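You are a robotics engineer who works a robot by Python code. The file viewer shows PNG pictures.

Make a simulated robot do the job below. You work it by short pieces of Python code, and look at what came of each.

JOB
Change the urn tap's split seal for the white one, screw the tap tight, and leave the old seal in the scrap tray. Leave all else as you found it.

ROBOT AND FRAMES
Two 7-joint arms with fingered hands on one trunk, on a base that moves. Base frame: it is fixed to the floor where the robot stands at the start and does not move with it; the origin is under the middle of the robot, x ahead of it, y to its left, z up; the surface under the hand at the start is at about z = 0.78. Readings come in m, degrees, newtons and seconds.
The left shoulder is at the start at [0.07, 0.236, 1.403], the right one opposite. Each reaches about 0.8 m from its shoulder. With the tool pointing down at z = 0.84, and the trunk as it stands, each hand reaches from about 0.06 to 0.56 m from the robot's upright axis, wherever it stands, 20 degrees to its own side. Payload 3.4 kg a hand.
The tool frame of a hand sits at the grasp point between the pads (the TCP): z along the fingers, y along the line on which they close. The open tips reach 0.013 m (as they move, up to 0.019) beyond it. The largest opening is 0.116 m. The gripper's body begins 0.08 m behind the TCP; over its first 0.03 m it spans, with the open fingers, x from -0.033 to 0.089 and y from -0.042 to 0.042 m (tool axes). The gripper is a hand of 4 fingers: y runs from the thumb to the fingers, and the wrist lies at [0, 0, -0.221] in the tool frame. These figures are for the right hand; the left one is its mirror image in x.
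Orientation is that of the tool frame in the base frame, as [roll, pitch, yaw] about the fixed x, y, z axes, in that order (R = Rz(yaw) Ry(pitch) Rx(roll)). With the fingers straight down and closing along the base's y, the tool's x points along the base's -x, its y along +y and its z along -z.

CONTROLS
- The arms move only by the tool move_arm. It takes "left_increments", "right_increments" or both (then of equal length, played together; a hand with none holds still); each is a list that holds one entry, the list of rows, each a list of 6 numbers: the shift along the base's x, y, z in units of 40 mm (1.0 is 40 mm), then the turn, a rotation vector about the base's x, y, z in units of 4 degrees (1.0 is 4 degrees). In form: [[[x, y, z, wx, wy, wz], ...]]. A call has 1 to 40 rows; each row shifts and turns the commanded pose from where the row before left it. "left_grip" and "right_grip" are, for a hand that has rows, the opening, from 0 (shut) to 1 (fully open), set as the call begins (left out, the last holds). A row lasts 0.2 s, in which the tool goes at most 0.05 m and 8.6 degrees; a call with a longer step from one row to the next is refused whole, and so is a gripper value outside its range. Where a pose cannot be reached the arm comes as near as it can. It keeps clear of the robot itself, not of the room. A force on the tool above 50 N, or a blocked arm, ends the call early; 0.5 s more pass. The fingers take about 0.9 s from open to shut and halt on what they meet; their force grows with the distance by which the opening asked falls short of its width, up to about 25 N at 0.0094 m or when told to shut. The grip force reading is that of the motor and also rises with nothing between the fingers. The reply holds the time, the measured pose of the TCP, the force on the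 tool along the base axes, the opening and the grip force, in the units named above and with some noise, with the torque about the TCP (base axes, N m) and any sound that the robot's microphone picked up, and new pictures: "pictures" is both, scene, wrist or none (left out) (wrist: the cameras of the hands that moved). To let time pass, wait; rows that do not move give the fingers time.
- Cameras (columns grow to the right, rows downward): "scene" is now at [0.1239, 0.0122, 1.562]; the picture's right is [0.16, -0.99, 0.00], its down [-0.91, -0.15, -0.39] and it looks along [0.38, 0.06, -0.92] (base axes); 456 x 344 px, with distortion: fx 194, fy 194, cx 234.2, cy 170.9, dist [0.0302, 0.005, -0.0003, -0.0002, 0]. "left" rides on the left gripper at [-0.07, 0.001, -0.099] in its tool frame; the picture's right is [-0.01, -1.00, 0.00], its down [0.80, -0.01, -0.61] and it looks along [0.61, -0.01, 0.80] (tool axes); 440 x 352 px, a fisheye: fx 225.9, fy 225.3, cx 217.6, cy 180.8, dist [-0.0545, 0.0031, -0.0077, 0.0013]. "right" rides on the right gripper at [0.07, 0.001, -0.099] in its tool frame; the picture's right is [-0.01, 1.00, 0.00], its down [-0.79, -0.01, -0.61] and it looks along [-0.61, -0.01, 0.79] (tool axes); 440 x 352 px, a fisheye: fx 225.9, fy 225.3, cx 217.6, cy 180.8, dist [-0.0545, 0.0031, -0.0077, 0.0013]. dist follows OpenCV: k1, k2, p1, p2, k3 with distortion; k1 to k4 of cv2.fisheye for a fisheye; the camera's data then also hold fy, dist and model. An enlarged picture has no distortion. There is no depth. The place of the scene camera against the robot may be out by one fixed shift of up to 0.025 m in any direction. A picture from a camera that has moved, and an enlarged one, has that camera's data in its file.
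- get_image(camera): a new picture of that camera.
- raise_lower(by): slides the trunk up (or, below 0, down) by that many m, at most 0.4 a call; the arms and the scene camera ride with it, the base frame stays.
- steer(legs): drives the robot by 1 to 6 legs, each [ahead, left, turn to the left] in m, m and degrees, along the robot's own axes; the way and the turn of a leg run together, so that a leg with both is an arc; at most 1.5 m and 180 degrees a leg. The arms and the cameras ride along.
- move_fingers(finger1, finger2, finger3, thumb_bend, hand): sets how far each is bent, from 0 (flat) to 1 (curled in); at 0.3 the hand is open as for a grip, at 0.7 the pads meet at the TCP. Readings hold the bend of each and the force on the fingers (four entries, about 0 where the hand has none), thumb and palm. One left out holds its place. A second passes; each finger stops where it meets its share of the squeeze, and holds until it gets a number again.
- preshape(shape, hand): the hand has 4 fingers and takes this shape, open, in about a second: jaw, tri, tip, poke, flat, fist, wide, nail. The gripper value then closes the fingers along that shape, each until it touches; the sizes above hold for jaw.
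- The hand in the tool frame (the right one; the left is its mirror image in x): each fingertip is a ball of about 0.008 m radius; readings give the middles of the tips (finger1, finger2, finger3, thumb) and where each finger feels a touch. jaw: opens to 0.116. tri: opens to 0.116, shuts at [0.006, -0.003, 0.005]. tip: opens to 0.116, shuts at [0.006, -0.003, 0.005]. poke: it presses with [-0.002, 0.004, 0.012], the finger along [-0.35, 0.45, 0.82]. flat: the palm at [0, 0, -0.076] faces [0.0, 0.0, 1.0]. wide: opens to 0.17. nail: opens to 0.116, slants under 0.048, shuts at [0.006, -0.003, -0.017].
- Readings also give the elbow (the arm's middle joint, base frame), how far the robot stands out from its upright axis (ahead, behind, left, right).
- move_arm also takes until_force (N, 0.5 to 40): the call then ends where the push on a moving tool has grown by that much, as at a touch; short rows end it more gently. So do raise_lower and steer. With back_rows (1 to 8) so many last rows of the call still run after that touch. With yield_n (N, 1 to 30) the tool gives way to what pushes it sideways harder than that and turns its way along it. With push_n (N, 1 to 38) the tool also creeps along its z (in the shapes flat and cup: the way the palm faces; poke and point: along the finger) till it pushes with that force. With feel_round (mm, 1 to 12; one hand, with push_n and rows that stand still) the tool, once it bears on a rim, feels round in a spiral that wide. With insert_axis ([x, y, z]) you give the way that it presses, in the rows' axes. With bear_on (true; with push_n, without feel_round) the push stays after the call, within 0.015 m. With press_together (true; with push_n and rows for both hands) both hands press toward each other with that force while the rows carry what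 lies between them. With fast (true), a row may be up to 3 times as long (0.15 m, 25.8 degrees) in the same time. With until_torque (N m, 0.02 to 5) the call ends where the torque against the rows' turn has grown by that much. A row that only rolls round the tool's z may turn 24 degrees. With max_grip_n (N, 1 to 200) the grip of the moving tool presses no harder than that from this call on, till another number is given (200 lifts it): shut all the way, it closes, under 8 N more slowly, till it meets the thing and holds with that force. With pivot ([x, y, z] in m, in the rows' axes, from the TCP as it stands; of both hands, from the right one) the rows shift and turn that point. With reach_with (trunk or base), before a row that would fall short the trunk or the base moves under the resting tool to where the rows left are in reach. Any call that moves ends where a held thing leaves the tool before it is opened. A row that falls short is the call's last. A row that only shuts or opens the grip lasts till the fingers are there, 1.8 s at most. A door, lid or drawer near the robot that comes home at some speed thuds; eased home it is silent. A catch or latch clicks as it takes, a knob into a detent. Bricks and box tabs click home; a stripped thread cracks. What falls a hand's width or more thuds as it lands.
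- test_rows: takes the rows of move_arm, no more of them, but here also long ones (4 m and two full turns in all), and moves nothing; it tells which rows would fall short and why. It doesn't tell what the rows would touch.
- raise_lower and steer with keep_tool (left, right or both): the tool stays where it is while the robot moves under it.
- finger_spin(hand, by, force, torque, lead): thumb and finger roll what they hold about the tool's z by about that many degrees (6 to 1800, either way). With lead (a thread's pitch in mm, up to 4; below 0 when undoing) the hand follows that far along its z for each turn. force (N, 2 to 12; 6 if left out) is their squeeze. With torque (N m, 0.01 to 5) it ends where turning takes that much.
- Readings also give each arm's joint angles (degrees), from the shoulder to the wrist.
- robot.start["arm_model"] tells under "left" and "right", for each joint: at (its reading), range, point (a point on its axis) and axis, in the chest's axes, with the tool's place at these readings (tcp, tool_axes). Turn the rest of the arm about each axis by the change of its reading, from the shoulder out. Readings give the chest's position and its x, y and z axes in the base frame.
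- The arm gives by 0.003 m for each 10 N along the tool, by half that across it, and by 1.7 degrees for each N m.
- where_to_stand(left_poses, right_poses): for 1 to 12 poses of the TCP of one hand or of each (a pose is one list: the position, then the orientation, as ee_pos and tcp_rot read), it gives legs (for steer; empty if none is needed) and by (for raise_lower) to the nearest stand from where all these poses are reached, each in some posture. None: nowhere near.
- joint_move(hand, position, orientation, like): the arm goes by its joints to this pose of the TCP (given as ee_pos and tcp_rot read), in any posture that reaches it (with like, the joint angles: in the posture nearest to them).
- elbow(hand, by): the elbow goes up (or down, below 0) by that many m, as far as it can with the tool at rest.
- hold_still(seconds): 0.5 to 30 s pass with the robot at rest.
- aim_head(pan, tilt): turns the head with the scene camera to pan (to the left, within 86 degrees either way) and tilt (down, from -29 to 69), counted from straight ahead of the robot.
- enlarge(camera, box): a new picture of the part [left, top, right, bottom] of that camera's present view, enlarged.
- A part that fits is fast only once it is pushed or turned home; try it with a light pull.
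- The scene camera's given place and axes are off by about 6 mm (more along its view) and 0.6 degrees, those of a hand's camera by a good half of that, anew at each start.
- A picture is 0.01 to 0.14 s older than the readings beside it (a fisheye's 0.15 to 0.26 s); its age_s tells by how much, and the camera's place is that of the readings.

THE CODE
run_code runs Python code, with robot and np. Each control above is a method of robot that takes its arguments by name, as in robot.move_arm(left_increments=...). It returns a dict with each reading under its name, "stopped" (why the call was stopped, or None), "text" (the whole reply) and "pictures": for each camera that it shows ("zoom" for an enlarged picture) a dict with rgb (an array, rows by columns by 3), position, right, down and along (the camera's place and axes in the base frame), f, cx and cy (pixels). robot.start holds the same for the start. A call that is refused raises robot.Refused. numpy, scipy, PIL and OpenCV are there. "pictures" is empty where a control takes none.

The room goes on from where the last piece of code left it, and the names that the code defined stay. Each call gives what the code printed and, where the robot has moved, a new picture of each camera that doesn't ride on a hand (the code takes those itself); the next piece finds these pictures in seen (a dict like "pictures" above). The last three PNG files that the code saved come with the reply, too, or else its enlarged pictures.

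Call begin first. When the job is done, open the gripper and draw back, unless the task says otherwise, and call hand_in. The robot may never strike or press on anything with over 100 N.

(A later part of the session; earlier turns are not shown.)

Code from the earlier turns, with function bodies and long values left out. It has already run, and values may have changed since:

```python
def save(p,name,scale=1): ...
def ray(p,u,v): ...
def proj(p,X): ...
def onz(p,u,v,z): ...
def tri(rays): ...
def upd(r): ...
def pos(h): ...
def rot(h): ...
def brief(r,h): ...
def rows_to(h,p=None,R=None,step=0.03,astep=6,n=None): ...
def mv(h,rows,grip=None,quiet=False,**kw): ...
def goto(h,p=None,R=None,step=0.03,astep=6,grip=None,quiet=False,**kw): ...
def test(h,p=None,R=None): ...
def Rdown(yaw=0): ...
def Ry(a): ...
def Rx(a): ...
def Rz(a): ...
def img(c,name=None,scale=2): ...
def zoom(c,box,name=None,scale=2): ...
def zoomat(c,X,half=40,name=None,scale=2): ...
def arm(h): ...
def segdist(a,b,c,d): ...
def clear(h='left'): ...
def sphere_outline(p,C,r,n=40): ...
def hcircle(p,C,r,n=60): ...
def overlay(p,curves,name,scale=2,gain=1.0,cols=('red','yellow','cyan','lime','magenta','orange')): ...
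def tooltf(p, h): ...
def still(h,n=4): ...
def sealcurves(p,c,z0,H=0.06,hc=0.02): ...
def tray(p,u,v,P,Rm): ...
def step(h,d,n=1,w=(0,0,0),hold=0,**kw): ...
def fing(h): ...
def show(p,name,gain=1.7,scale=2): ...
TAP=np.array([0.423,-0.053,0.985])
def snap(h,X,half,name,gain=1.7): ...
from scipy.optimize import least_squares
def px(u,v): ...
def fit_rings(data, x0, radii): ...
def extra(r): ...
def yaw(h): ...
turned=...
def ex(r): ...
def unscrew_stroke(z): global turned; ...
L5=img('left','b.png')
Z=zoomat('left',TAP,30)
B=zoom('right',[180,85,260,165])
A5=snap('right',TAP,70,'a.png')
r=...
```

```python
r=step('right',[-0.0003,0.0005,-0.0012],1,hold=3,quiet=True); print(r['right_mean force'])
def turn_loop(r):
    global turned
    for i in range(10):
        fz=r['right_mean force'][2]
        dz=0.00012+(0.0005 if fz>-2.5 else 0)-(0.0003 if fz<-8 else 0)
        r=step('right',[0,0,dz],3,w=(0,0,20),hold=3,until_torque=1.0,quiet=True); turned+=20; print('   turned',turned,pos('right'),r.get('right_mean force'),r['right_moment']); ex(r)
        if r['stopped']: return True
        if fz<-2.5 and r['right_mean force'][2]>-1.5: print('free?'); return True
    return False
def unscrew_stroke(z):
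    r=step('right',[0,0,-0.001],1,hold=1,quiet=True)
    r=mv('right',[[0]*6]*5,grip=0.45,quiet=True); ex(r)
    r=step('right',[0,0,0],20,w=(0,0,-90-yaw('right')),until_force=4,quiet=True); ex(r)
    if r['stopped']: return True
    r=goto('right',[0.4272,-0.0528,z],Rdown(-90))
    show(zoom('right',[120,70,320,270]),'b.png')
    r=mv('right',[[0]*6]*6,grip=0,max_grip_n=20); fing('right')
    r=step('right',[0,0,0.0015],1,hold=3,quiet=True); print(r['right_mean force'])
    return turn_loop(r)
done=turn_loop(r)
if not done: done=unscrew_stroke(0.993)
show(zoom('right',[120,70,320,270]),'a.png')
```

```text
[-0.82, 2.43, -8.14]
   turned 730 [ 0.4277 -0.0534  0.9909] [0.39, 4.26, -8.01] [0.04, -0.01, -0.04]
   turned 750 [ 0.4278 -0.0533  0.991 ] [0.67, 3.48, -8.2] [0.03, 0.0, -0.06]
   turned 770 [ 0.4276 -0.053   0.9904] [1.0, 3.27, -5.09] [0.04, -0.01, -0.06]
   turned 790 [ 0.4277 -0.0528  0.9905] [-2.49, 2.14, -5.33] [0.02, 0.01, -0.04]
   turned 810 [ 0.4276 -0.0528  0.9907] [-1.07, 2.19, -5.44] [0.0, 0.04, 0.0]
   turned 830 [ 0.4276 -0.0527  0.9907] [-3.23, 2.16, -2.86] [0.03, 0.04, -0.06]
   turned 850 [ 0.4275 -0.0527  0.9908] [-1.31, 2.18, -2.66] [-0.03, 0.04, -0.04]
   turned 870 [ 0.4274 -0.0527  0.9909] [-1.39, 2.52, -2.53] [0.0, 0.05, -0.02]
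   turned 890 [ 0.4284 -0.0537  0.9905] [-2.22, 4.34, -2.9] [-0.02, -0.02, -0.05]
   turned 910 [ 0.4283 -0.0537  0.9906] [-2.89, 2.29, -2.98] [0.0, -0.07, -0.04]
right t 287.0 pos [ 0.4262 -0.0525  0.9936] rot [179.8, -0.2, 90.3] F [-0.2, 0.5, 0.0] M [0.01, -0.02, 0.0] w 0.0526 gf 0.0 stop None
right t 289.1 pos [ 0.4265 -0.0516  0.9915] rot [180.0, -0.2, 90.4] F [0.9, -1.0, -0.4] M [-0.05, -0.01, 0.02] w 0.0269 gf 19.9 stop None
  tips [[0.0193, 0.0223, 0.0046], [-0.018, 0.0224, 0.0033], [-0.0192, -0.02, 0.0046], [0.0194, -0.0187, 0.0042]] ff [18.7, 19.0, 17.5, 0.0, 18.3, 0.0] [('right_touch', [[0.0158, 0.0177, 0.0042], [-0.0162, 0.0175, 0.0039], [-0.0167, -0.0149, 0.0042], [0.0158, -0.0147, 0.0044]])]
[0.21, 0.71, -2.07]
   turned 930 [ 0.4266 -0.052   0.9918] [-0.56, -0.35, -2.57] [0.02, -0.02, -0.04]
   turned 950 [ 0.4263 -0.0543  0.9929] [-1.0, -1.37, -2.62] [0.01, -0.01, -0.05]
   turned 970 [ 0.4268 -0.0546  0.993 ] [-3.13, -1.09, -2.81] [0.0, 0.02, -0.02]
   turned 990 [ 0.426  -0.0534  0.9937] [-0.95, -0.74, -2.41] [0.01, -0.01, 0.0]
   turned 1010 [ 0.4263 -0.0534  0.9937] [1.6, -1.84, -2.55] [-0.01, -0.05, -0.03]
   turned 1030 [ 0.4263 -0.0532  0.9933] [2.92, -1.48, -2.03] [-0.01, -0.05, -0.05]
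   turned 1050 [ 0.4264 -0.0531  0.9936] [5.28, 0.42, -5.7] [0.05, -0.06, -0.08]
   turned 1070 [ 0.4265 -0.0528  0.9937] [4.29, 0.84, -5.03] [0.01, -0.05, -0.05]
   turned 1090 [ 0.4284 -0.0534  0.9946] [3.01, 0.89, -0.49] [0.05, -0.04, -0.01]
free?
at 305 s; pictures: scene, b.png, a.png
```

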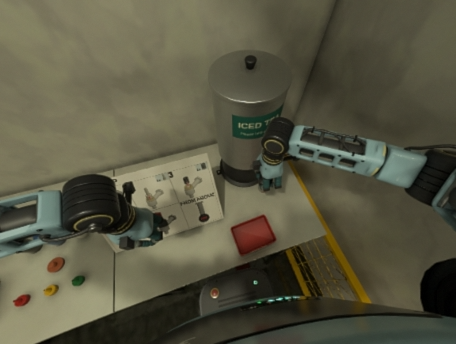

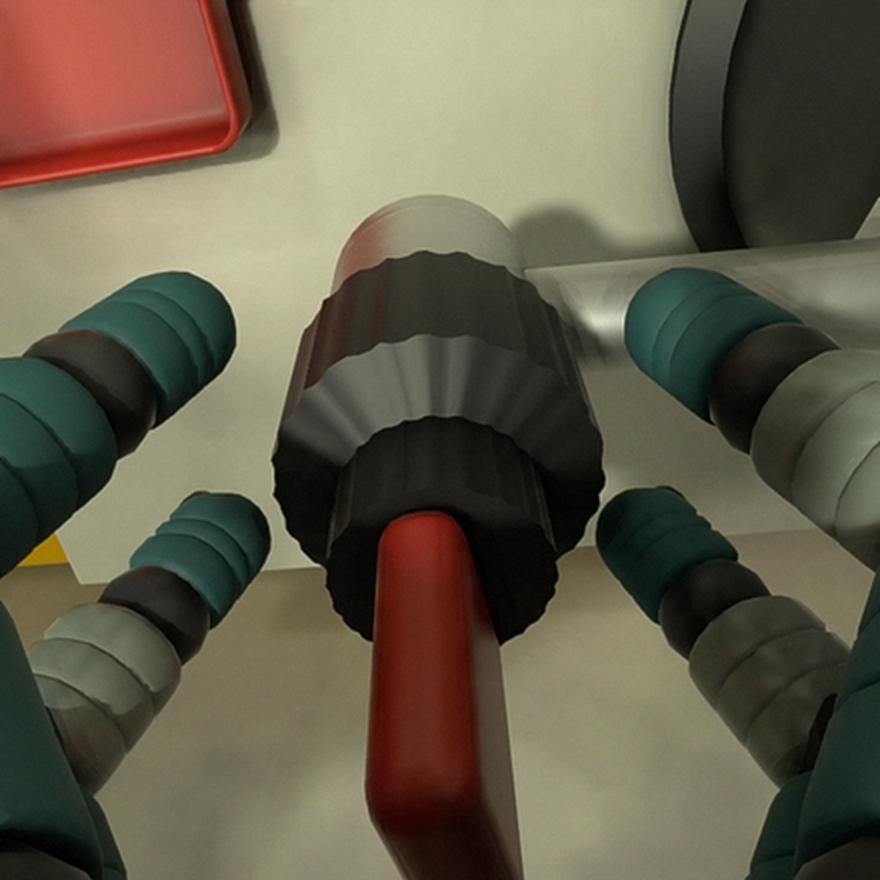

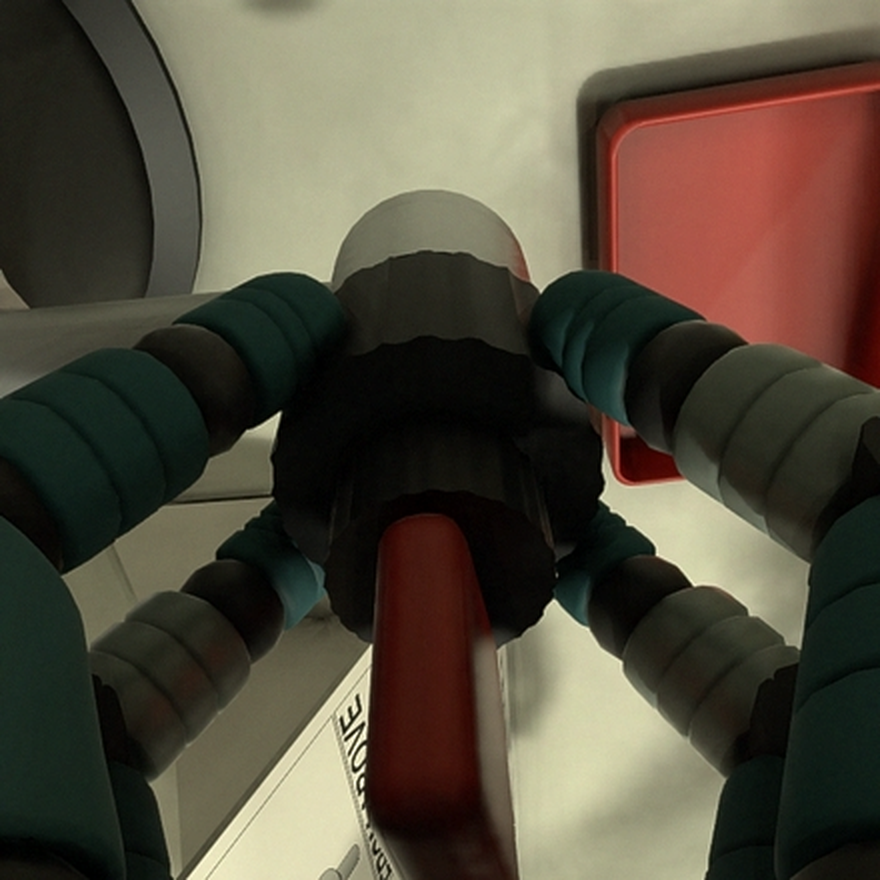

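```python
r=step('right',[0.0005,0,0.002],2,hold=3); print(r['right_mean force']); ex(r)
if r['right_mean force'][2]>-4:
    r=step('right',[0,0,0.008],4,hold=3,until_force=5); print(r.get('right_mean force')); ex(r)
    show(zoom('right',[120,50,320,250]),'a.png')
    if not r['stopped']:
        r=step('right',[0,0,0.02],6,hold=3,until_force=5); print(r.get('right_mean force')); ex(r)
        show(zoom('right',[120,30,320,230]),'b.png')
        Z=zoomat('scene',TAP,25); show(Z,'c.png',1.6)
```

```text
right t 306.4 pos [ 0.4271 -0.0535  0.9968] rot [180.0, -0.1, -89.9] F [0.6, -0.4, -0.9] M [-0.01, 0.01, 0.0] w 0.0273 gf 20.2 stop None
[0.12, 0.26, -0.63]
right t 308.5 pos [ 0.428  -0.0533  1.0055] rot [180.0, -0.1, -89.9] F [0.6, 0.9, -0.1] M [-0.01, -0.02, -0.02] w 0.0272 gf 19.7 stop None
[-0.25, 0.08, -0.67]
right t 311.0 pos [ 0.427  -0.053   1.0238] rot [180.0, -0.1, -89.9] F [0.4, -0.5, -0.4] M [-0.01, -0.02, 0.04] w 0.0273 gf 19.7 stop None
[0.01, 0.16, -0.23]
at 311 s; pictures: scene, a.png, b.png, c.png
```

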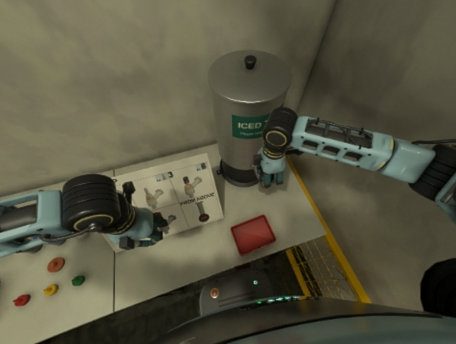

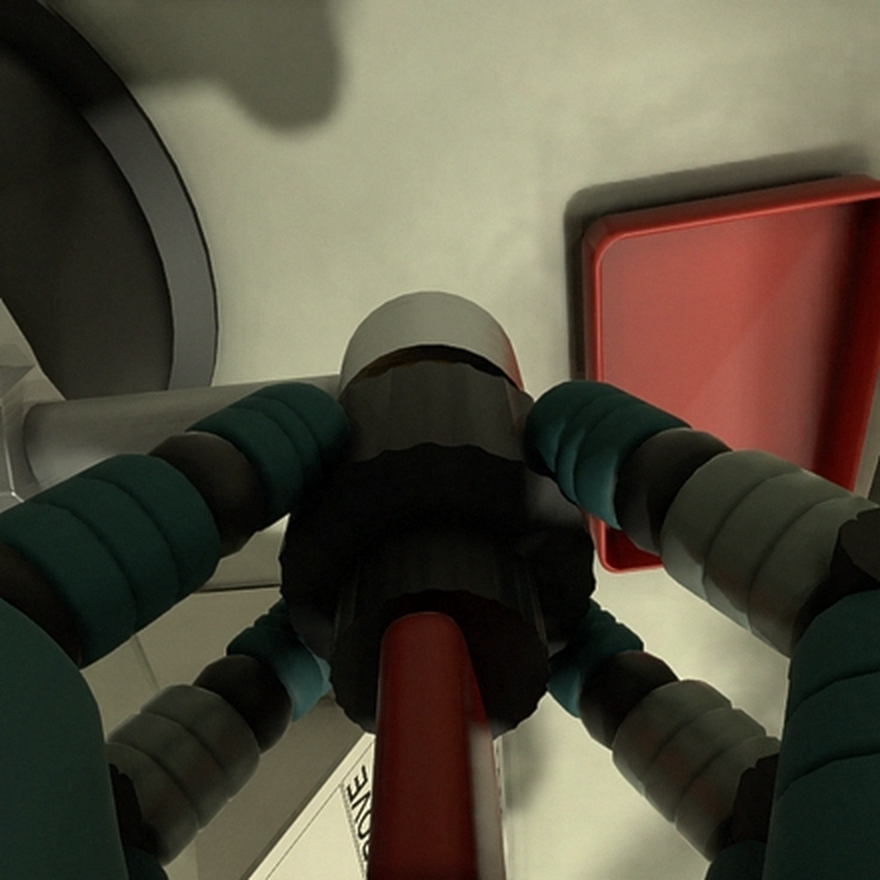

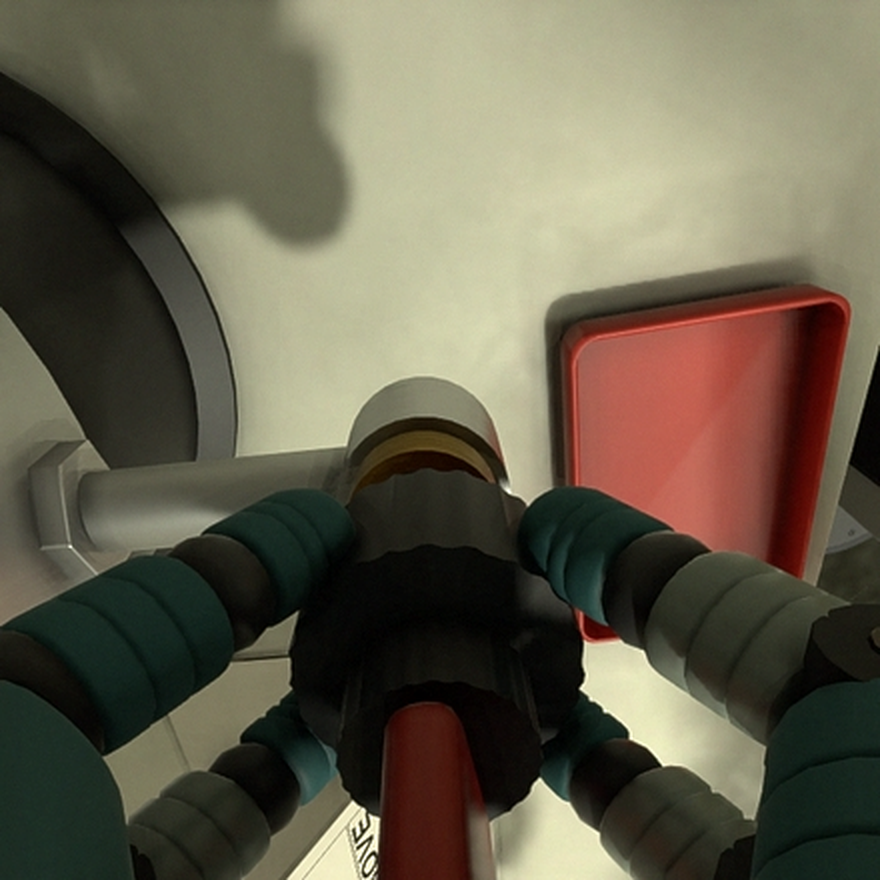

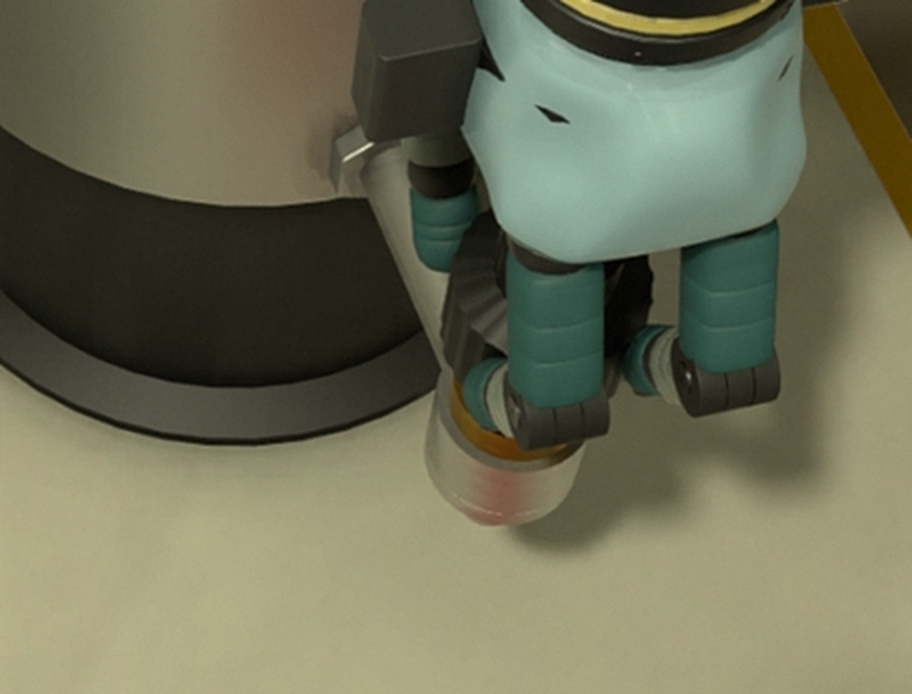

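```python
r=step('right',[0,0,0.04],8,hold=2,until_force=4); ex(r)
show(zoom('right',[150,40,290,180]),'a.png')
Z=zoomat('scene',TAP,25); show(Z,'b.png',1.6)
r=goto('right',[0.37,-0.15,1.06],Rdown(45),step=0.015); arm('right'); ex(r)
r=goto('right',[0.33,-0.18,0.92],Rdown(0),step=0.015); arm('right'); ex(r)
R6=img('right'); show(R6,'c.png',1.5)
```

```text
right t 313.7 pos [ 0.4275 -0.0518  1.0651] rot [180.0, -0.1, -89.9] F [0.5, -0.5, 0.5] M [0.03, 0.01, 0.01] w 0.0272 gf 20.3 stop None
right t 316.0 pos [ 0.3691 -0.1508  1.0596] rot [179.8, 0.0, -134.8] F [0.8, 0.0, -1.0] M [0.02, 0.0, 0.0] w 0.0272 gf 20.0 stop None
  joints [31.3, 68.0, -53.7, 123.3, 63.3, -84.1, -85.8] elbow [0.1533, -0.3661, 1.3236] out [0.426, 0.263, 0.527, 0.554] chest [0.011, 0.1182, 1.4226]
right t 318.7 pos [ 0.331  -0.1812  0.9217] rot [-180.0, -0.1, -180.0] F [-0.1, -0.4, -0.2] M [0.02, 0.0, 0.02] w 0.0268 gf 20.4 stop None
  joints [14.4, 63.8, -56.9, 109.0, 48.8, -65.2, -45.3] elbow [0.1242, -0.354, 1.2883] out [0.396, 0.263, 0.527, 0.544] chest [0.0108, 0.1182, 1.4226]
at 319 s; pictures: scene, a.png, b.png, c.png
```

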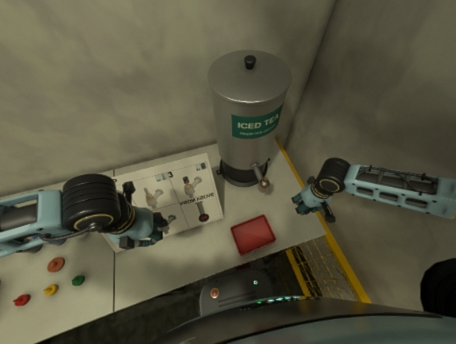

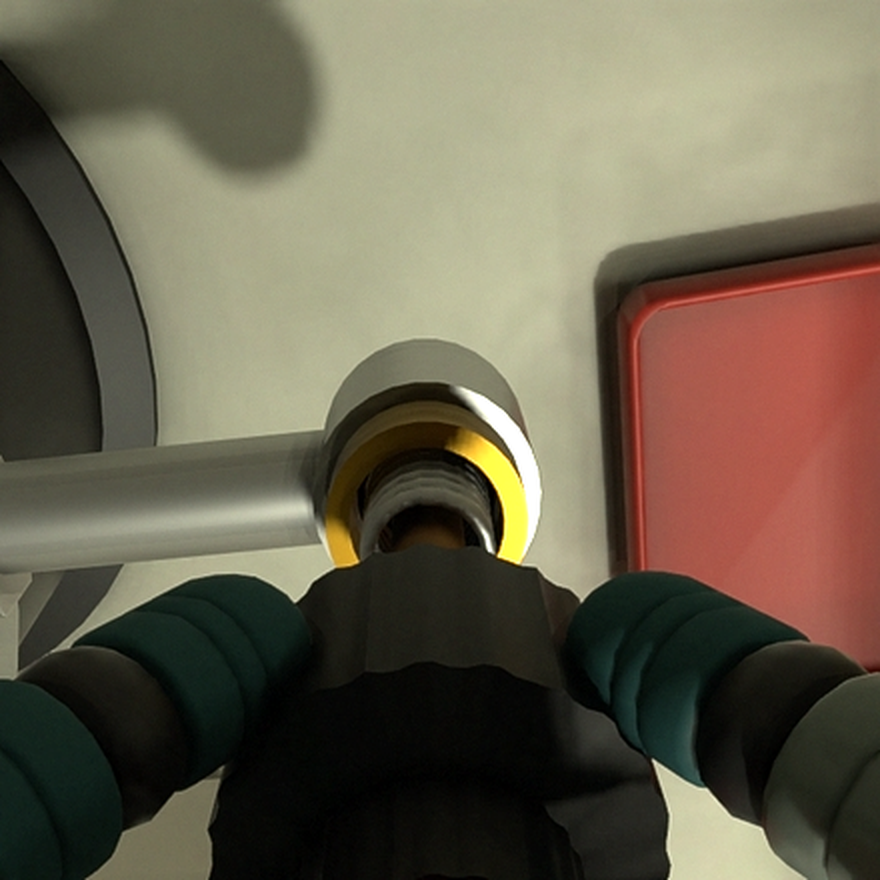

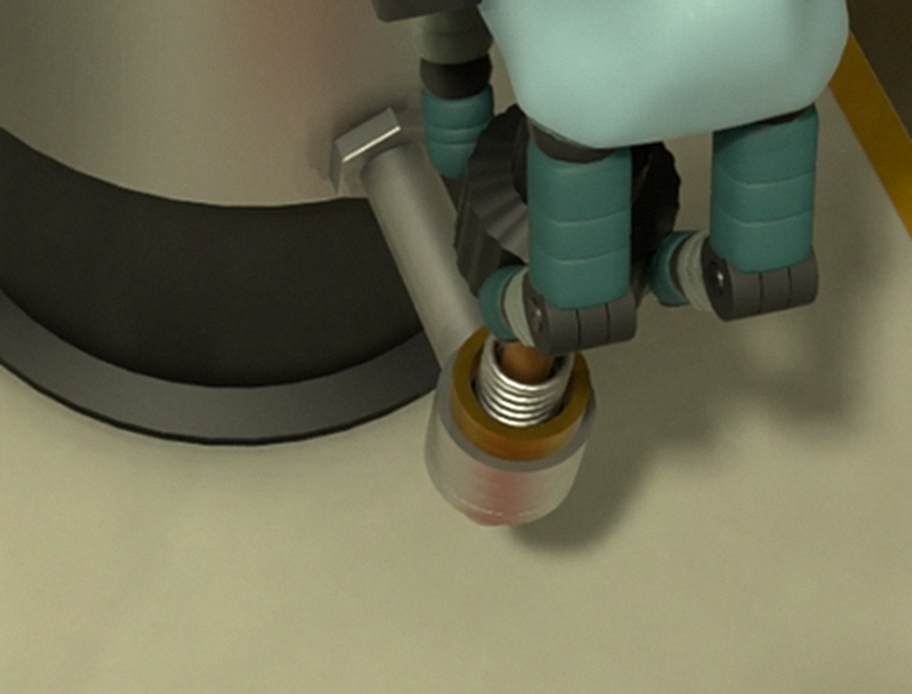

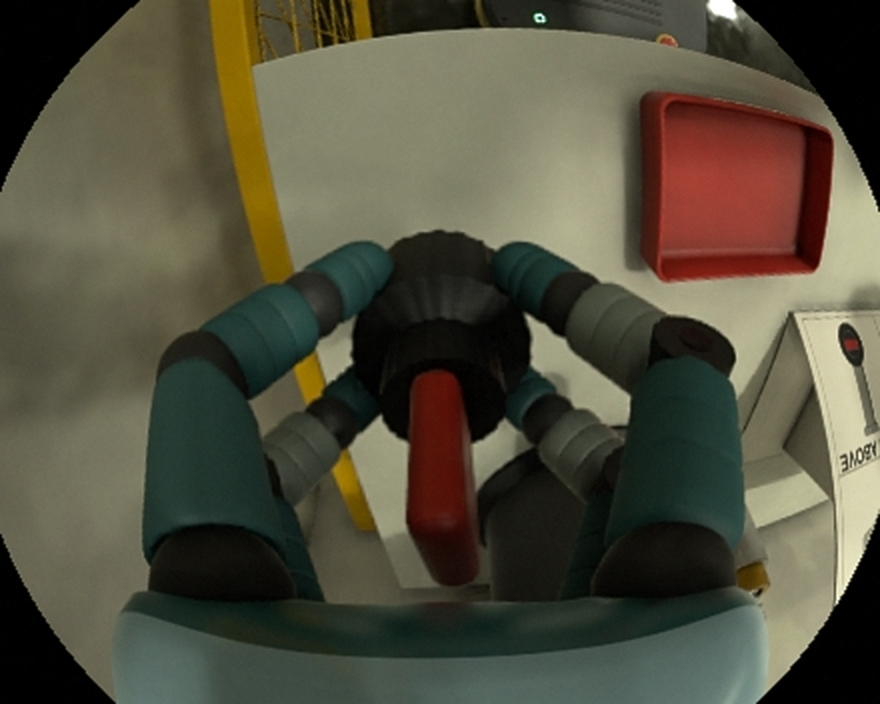

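```python
r=upd(robot.elbow(hand='right',by=-0.09)); brief(r,'right'); arm('right')
r=goto('right',[0.41,-0.185,0.84],Rdown(0),step=0.015); arm('right'); ex(r)
r=step('right',[0,0,-0.05],20,until_force=2.5); ex(r)
r=mv('right',[[0]*6]*3); print(r['right_mean force']); fing('right')
show(img('right'),'a.png',1.5)
```

```text
right t 320.3 pos [ 0.3313 -0.1828  0.9221] rot [-180.0, -0.1, -180.0] F [-0.9, -0.8, -0.4] M [0.01, -0.01, -0.01] w 0.0269 gf 20.2 stop None
  joints [-14.4, 36.4, -13.1, 108.7, 30.5, -84.2, -69.0] elbow [0.0453, -0.275, 1.197] out [0.396, 0.263, 0.527, 0.467] chest [0.0106, 0.1183, 1.4228]
right t 322.6 pos [ 0.4097 -0.1831  0.8396] rot [-180.0, -0.1, -180.0] F [1.0, -0.3, 0.0] M [0.03, -0.03, 0.0] w 0.0263 gf 20.2 stop None
  joints [6.6, 25.9, -21.9, 74.0, 27.8, -72.7, -78.2] elbow [0.1299, -0.228, 1.1773] out [0.448, 0.263, 0.528, 0.415] chest [0.011, 0.1187, 1.4228]
right t 326.4 pos [ 0.4087 -0.1834  0.8021] rot [-179.9, -0.1, -180.0] F [0.3, 0.2, -0.2] M [-0.01, -0.01, -0.01] w 0.0267 gf 20.7 stop stopped in row 17 (right hand): the force on the tool changed by as much as was asked; the commanded pose now lies on the row's line, as far along as the tool got
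  !! ["stopped in row 17 (right hand): the force on the tool changed by as much as was asked; the commanded pose now lies on the row's line, as far along as the tool got"]
right t 327.7 pos [ 0.4084 -0.1835  0.8022] rot [-179.9, -0.1, -180.0] F [-0.6, 0.1, -0.6] M [-0.02, 0.02, -0.01] w 0.0267 gf 19.8 stop None
[0.19, -0.03, -0.18]
  tips [[0.019, 0.0209, 0.0029], [-0.0188, 0.0206, 0.0038], [-0.0192, -0.02, 0.0046], [0.0191, -0.0178, 0.0038]] ff [23.7, 23.9, 23.7, 0.1, 21.1, 0.1] [('right_touch', [[0.0148, 0.0176, 0.0036], [-0.0155, 0.0168, 0.0042], [-0.0152, -0.0172, 0.0039], [0.0157, -0.0138, 0.0037]])]
at 328 s; pictures: scene, a.png
```

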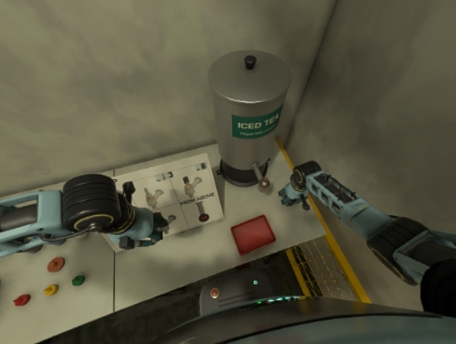

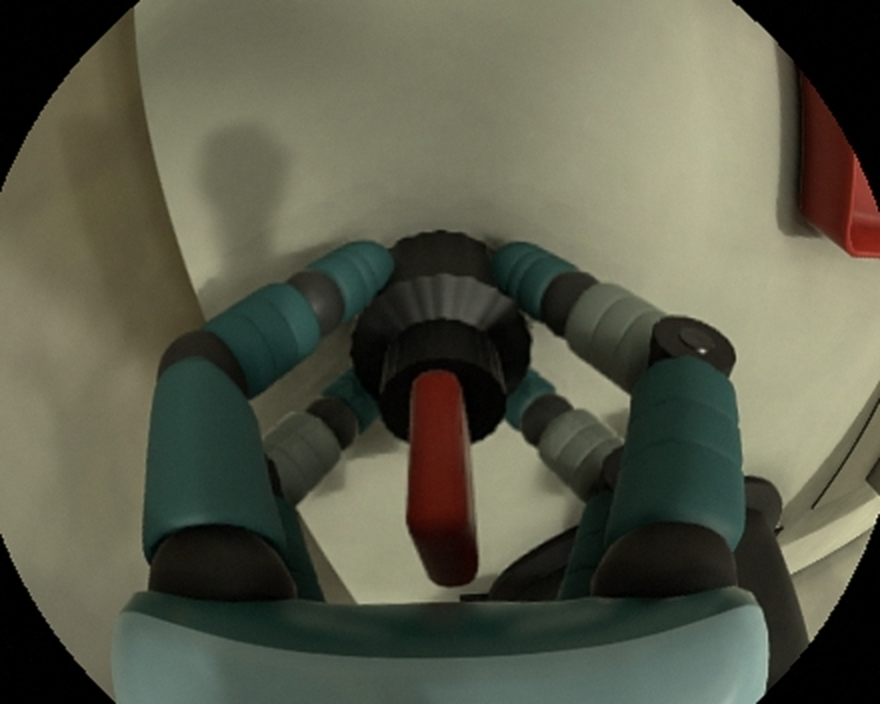

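```python
for i in range(3):
    r=step('right',[0,0,-0.0007],1,hold=3,quiet=True); print(pos('right'),r['right_mean force'])
    if r['right_mean force'][2]>0.7: break
BON=pos('right').copy()
r=mv('right',[[0]*6]*5,grip=0.55); ex(r)
BonRef=zoom('right',[120,70,320,270]); show(BonRef,'a.png')
r=step('right',[0,0,0.11],10,until_force=4); ex(r)
r=goto('right',[0.36,-0.15,1.02],Ry(-15)*Rdown(),step=0.02); arm('right'); ex(r)
r=goto('right',[0.345,-0.055,1.02],Ry(-32)*Rdown(),step=0.015); arm('right'); ex(r)
C1=snap('right',[0.4265,-0.052,0.975],50,'b.png',1.6)
```

```text
[ 0.4096 -0.1838  0.8019] [-0.37, -0.16, 0.71]
right t 331.2 pos [ 0.4096 -0.1838  0.8017] rot [-179.9, -0.1, -180.0] F [-0.4, 0.0, 0.2] M [0.01, -0.03, -0.01] w 0.0636 gf 0.0 stop None
right t 336.1 pos [ 0.406  -0.1817  0.9119] rot [-179.9, -0.1, -180.0] F [-0.9, 0.4, -0.1] M [0.0, 0.05, -0.03] w 0.0636 gf 0.0 stop None
right t 338.2 pos [ 0.3619 -0.1523  1.0205] rot [-179.8, 15.1, 179.9] F [-0.5, -0.4, 0.6] M [-0.01, 0.0, -0.05] w 0.0636 gf 0.0 stop None
  joints [-18.8, 39.7, -8.7, 130.0, 26.1, -85.8, -60.2] elbow [0.0326, -0.2889, 1.209] out [0.396, 0.263, 0.527, 0.482] chest [0.009, 0.1184, 1.422]
right t 340.1 pos [ 0.3443 -0.0549  1.0188] rot [179.8, 32.0, -179.9] F [-0.1, -0.7, 0.8] M [0.01, -0.01, -0.01] w 0.0635 gf 0.0 stop None
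  joints [-26.8, 31.0, -27.1, 136.1, -8.8, -72.7, -48.3] elbow [-0.013, -0.2465, 1.1953] out [0.396, 0.263, 0.528, 0.437] chest [0.0092, 0.1194, 1.4233]
at 340 s; pictures: scene, a.png, b.png
```

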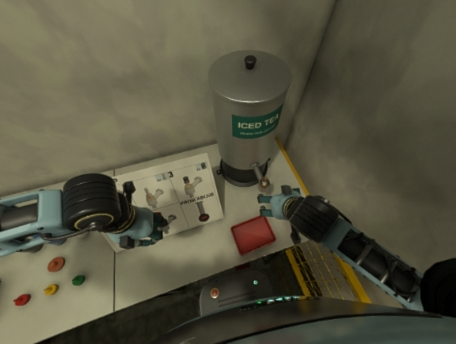

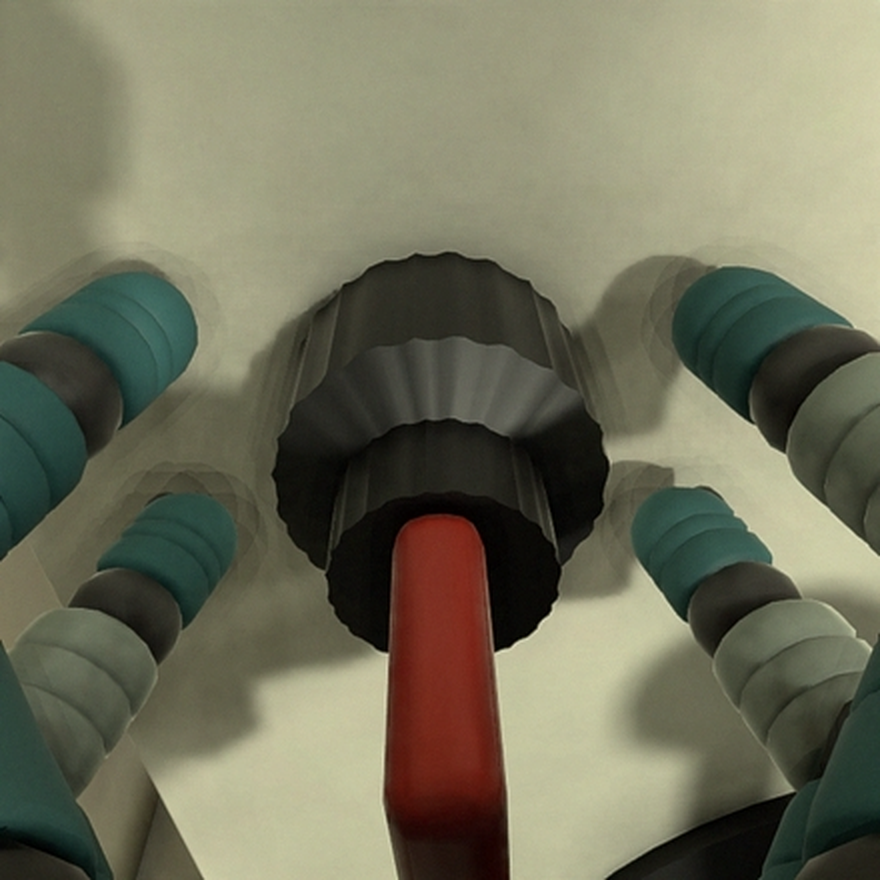

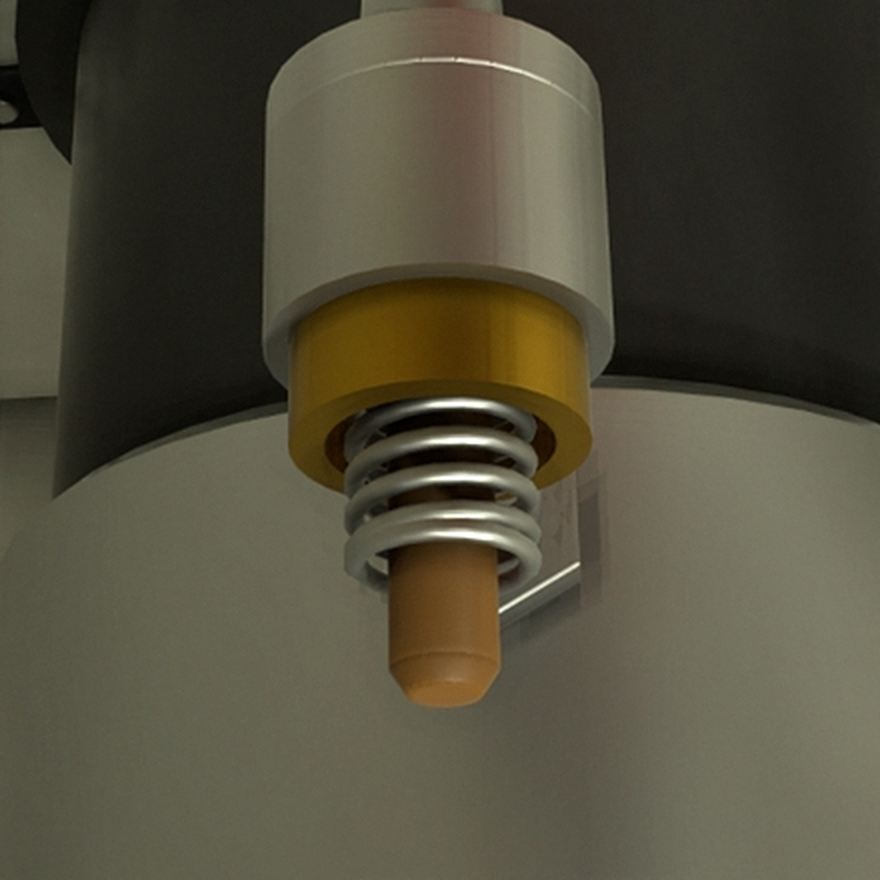

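```python
r=upd(robot.preshape(shape='tip',hand='right'))
r=goto('right',[0.39,-0.10,1.07],Rz(30)*Ry(-12)*Rdown(),step=0.015,grip=0.5); arm('right'); ex(r)
C2=snap('right',[0.4265,-0.052,0.98],40,'a.png',1.6)
r=goto('right',[0.4465,-0.053,1.05],Rdown(),step=0.015); arm('right'); ex(r)
C3=snap('right',[0.4265,-0.052,0.98],40,'b.png',1.6)
```

```text
right t 342.8 pos [ 0.3914 -0.0986  1.0696] rot [-179.8, 12.2, -150.1] F [0.4, -0.9, 1.1] M [0.02, 0.0, -0.04] w 0.056 gf 0.1 stop None
  joints [1.3, 40.6, -18.7, 127.9, 39.1, -96.5, -82.0] elbow [0.1066, -0.2904, 1.2092] out [0.436, 0.263, 0.528, 0.482] chest [0.0093, 0.1186, 1.423]
right t 344.6 pos [ 0.4468 -0.0545  1.0514] rot [179.9, -0.2, -179.9] F [0.6, 0.6, 0.1] M [0.03, 0.01, 0.0] w 0.0576 gf 0.0 stop None
  joints [21.2, 20.3, -28.4, 102.8, 29.4, -110.8, -57.2] elbow [0.1915, -0.203, 1.1865] out [0.492, 0.263, 0.528, 0.388] chest [0.0097, 0.1191, 1.423]
at 345 s; pictures: scene, a.png, b.png
```

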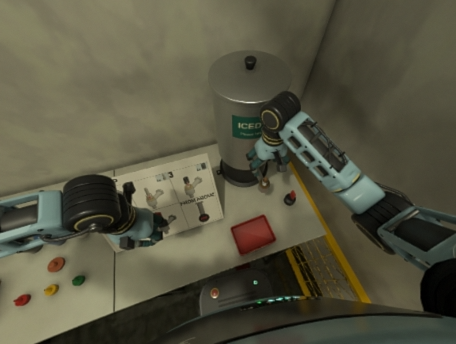

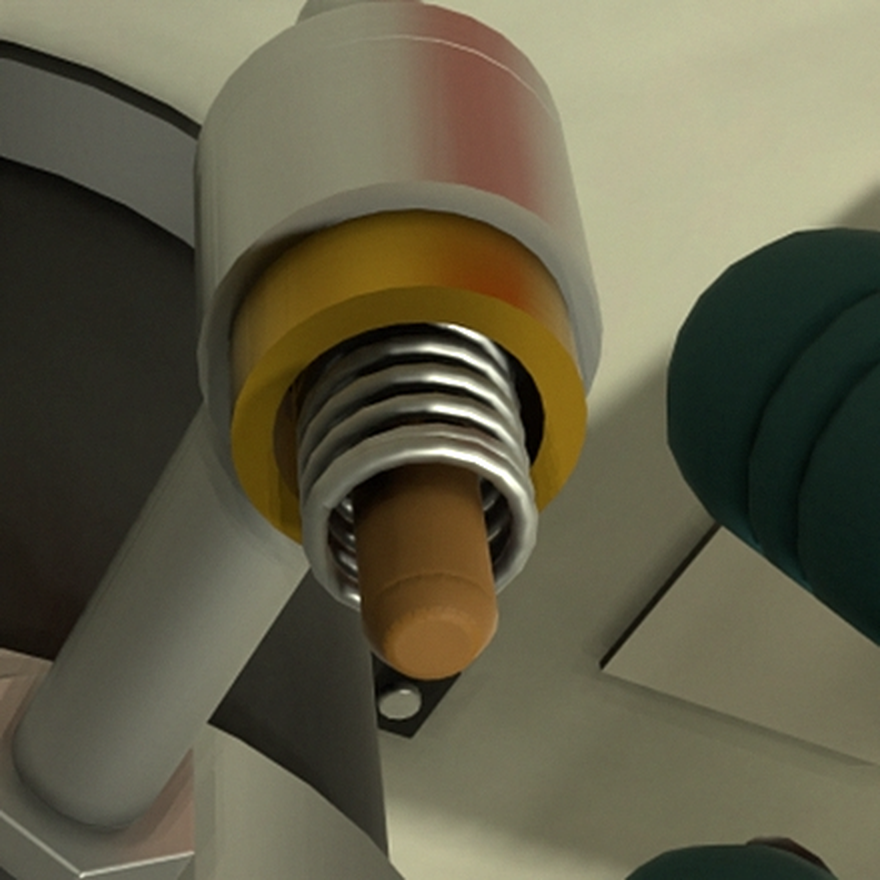

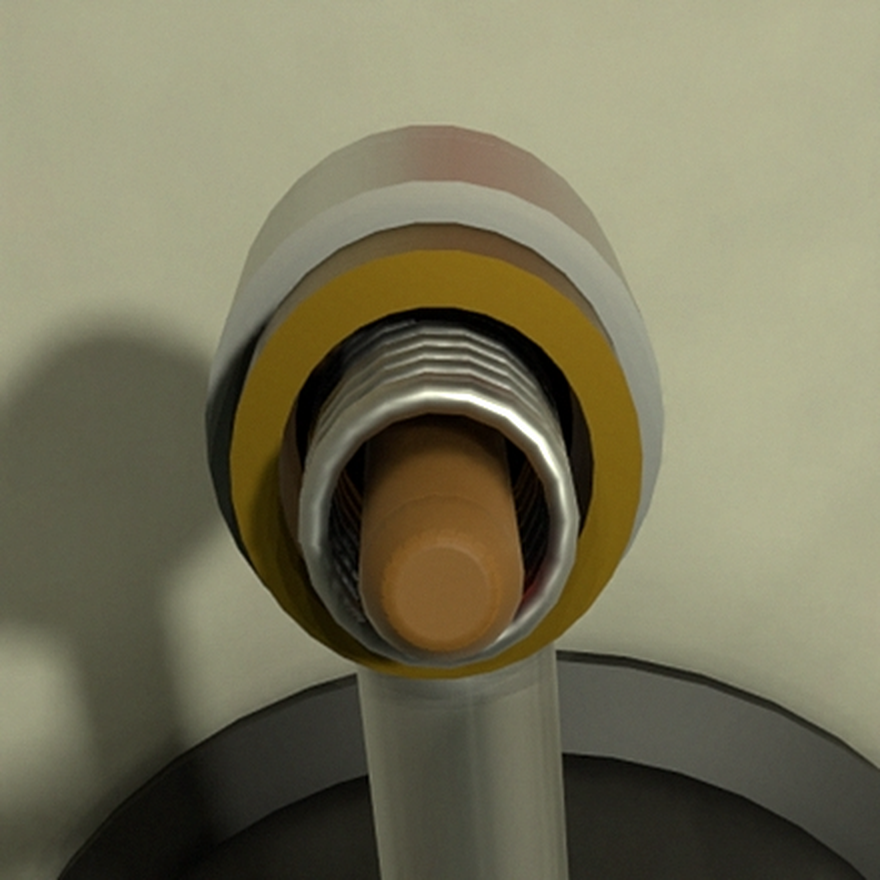

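```python
# rings: 0 neck top outer, 1 neck top inner, 2 body shoulder, 3 spring top coil centreline
data=[(0,C1,[(289,445),(340,400),(440,380),(540,397),(592,440),(330,487),(560,482)]),
(0,C2,[(231,430),(280,335),(420,286),(540,330),(586,420),(560,495),(270,520)]),
(0,C3,[(231,470),(290,315),(430,249),(580,310),(642,470),(590,620),(440,678),(290,615)]),
(1,C1,[(324,450),(365,415),(557,445),(520,412)]),
(1,C2,[(274,430),(320,355),(430,322),(510,355),(543,420)]),
(1,C3,[(279,470),(325,357),(432,308),(545,352),(594,470)]),
(2,C1,[(263,345),(330,285),(440,263),(550,285),(614,340)]),
(2,C2,[(199,360),(260,237),(410,182),(540,225),(603,335)]),
(2,C3,[(205,420),(280,248),(430,181),(590,250),(664,420)]),
(3,C1,[(354,560),(440,536),(532,558)]),
(3,C2,[(316,530),(340,480),(420,451),(500,475),(525,520),(505,572)]),
(3,C3,[(316,530),(345,440),(435,401),(530,440),(563,530),(530,620)])]
x,e=fit_rings(data,[0.4265,-0.052,0.975,0.975,0.963,0.99,0.0175,0.013,0.021,0.01],[0,1,2,3]); print(x,e)
print('stem top',tri([ray(C1,*px(446,692)),ray(C2,*px(430,643)),ray(C3,*px(442,593))]))
for p in (C1,C2,C3):
    xx,e=fit_rings([(0,q,pts) for k,q,pts in data if k==0 and q is p]+[],[0.4265,-0.052,0.975,0.0175],[0]); print(xx,e)
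```

```text
[ 0.4279 -0.052   0.9743  0.9746  0.9624  0.9887  0.0174  0.0134  0.0206
  0.01  ] 0.0004102162298803809
stem top (array([ 0.428 , -0.0517,  1.0032]), [0.0006262848878296957, 0.0004822415819126073, 0.0002634613066628488])
[ 0.2328 -0.0539  1.0649  0.    ] 4.8191783029474064e-09
[ 0.3138 -0.1433  1.1525  0.    ] 4.056148952382405e-09
[ 0.3799 -0.0531  1.1506  0.    ] 4.611532488773019e-10
at 345 s; pictures: none, as the robot has not moved
```

```python
r=mv('right',[[0]*6]*4,grip=0.36)
r=goto('right',[0.4465,-0.053,1.005],Rdown(),step=0.008,until_force=3); ex(r)
r=goto('right',[0.4465,-0.053,0.9905],Rdown(),step=0.004,until_force=3); ex(r)
def look(h,name,box=None,gain=1.6,extra=[]):
    box=box or ([160,85,280,205] if h=='right' else [160,85,275,200])
    p=dict(zoom(h,box)); P=pos(h);Rm=rot(h); p['P']=P;p['R']=Rm
    overlay(p,[e(p) for e in extra],name,2,gain); return p
C4=look('right','a.png')
```

```text
right t 345.9 pos [ 0.4464 -0.0544  1.0518] rot [179.9, -0.2, -179.8] F [0.2, 0.2, 0.2] M [-0.01, -0.05, 0.0] w 0.0416 gf 0.0 stop None
right t 348.3 pos [ 0.4464 -0.0547  1.0029] rot [179.9, -0.2, -179.8] F [-0.2, 0.2, -0.7] M [-0.02, -0.03, -0.01] w 0.0416 gf 0.1 stop None
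right t 349.7 pos [ 0.4451 -0.0513  0.9911] rot [-179.9, 0.3, 179.7] F [0.6, -0.5, 0.2] M [-0.01, 0.01, -0.01] w 0.0416 gf 0.1 stop None
at 350 s; pictures: scene, a.png
```

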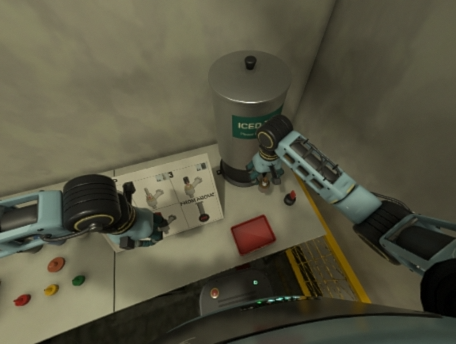

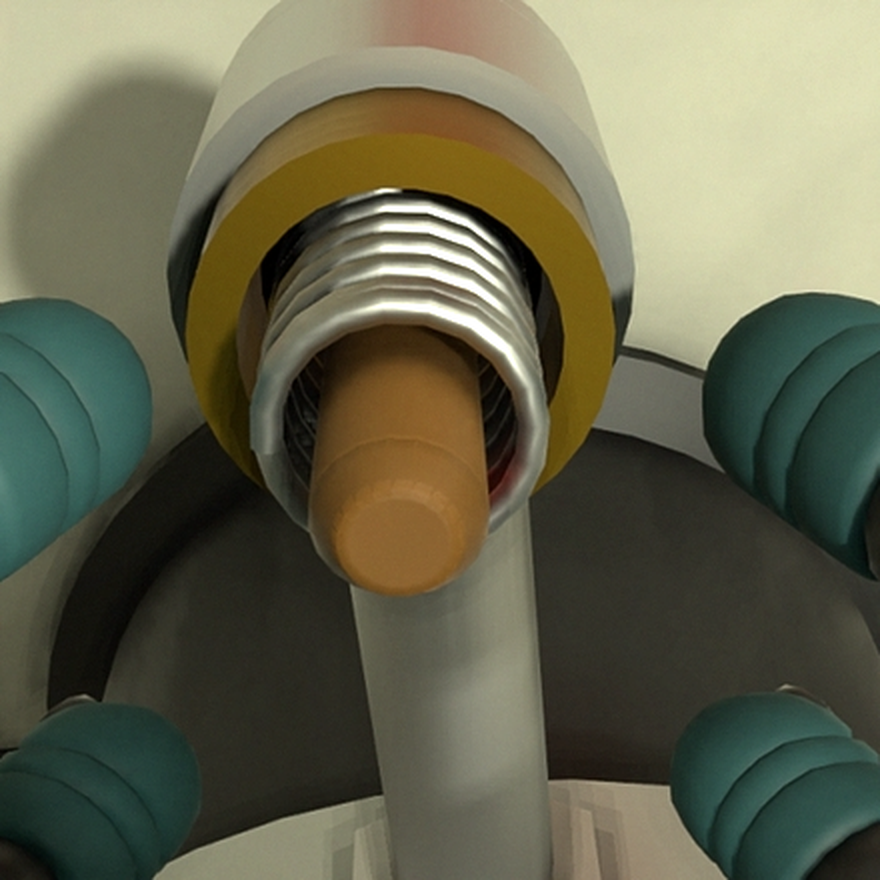

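```python
r=step('right',[0.001,-0.002,-0.0005],2,hold=2)
C5=look('right','a.png')
```

```text
right t 350.6 pos [ 0.4478 -0.053   0.9908] rot [180.0, 0.3, 179.7] F [-0.6, -0.3, 0.5] M [0.01, -0.05, -0.01] w 0.0416 gf 0.1 stop None
at 351 s; pictures: scene, a.png
```

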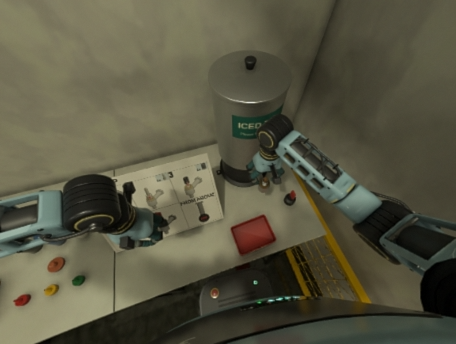

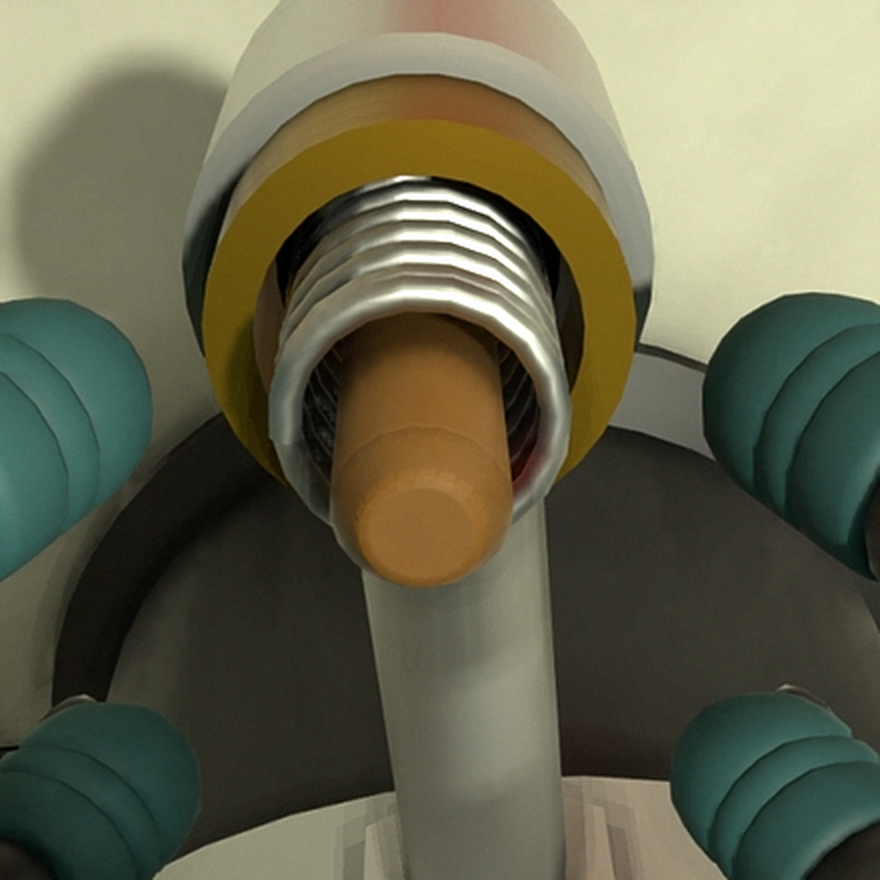

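```python
CO={'right':np.array([0.001,0.0014,0.0005]),'left':np.array([-0.0007,0.0006,0.006])}
def circ1(p,pts,r,z0):
    def res(x):
        out=[]
        for uv in pts:
            X=onz(p,*px(*uv),x[2]); out.append(np.linalg.norm(X[:2]-x[:2])-r)
        return out
    c=np.mean([onz(p,*px(*uv),z0) for uv in pts],0)
    return least_squares(res,c,x_scale=0.001).x
def intool(p,X,h): return p['R'].inv().apply(np.array(X)-p['P'])-CO[h]
c=circ1(C5,[(204,320),(260,190),(420,119),(570,180),(637,320),(600,440),(240,440)],0.0174,0.9745); print(c,intool(C5,c,'right'))
r=mv('right',[[0]*6]*6,grip=0,max_grip_n=7); fing('right'); print(r['right_mean force']); ex(r)
C6=look('right','a.png')
```

```text
[ 0.4263 -0.0535  0.9777] [ 0.0205 -0.002   0.0125]
right t 353.5 pos [ 0.4477 -0.053   0.9907] rot [-179.9, 0.3, 179.7] F [0.3, 1.4, -1.1] M [0.01, 0.0, 0.02] w 0.0118 gf 1.7 stop None
  tips [[0.0191, 0.017, 0.0036], [-0.0194, 0.0052, 0.0052], [-0.0187, -0.0084, 0.0038], [0.0186, -0.0166, 0.0038]] ff [2.2, 0.0, 0.1, 0.0, 2.1, 0.1] [('right_touch', [[0.0195, 0.0104, 0.0039], None, None, [0.0179, -0.0102, 0.0044]])]
[0.12, 0.0, 0.01]
at 354 s; pictures: scene, a.png
```

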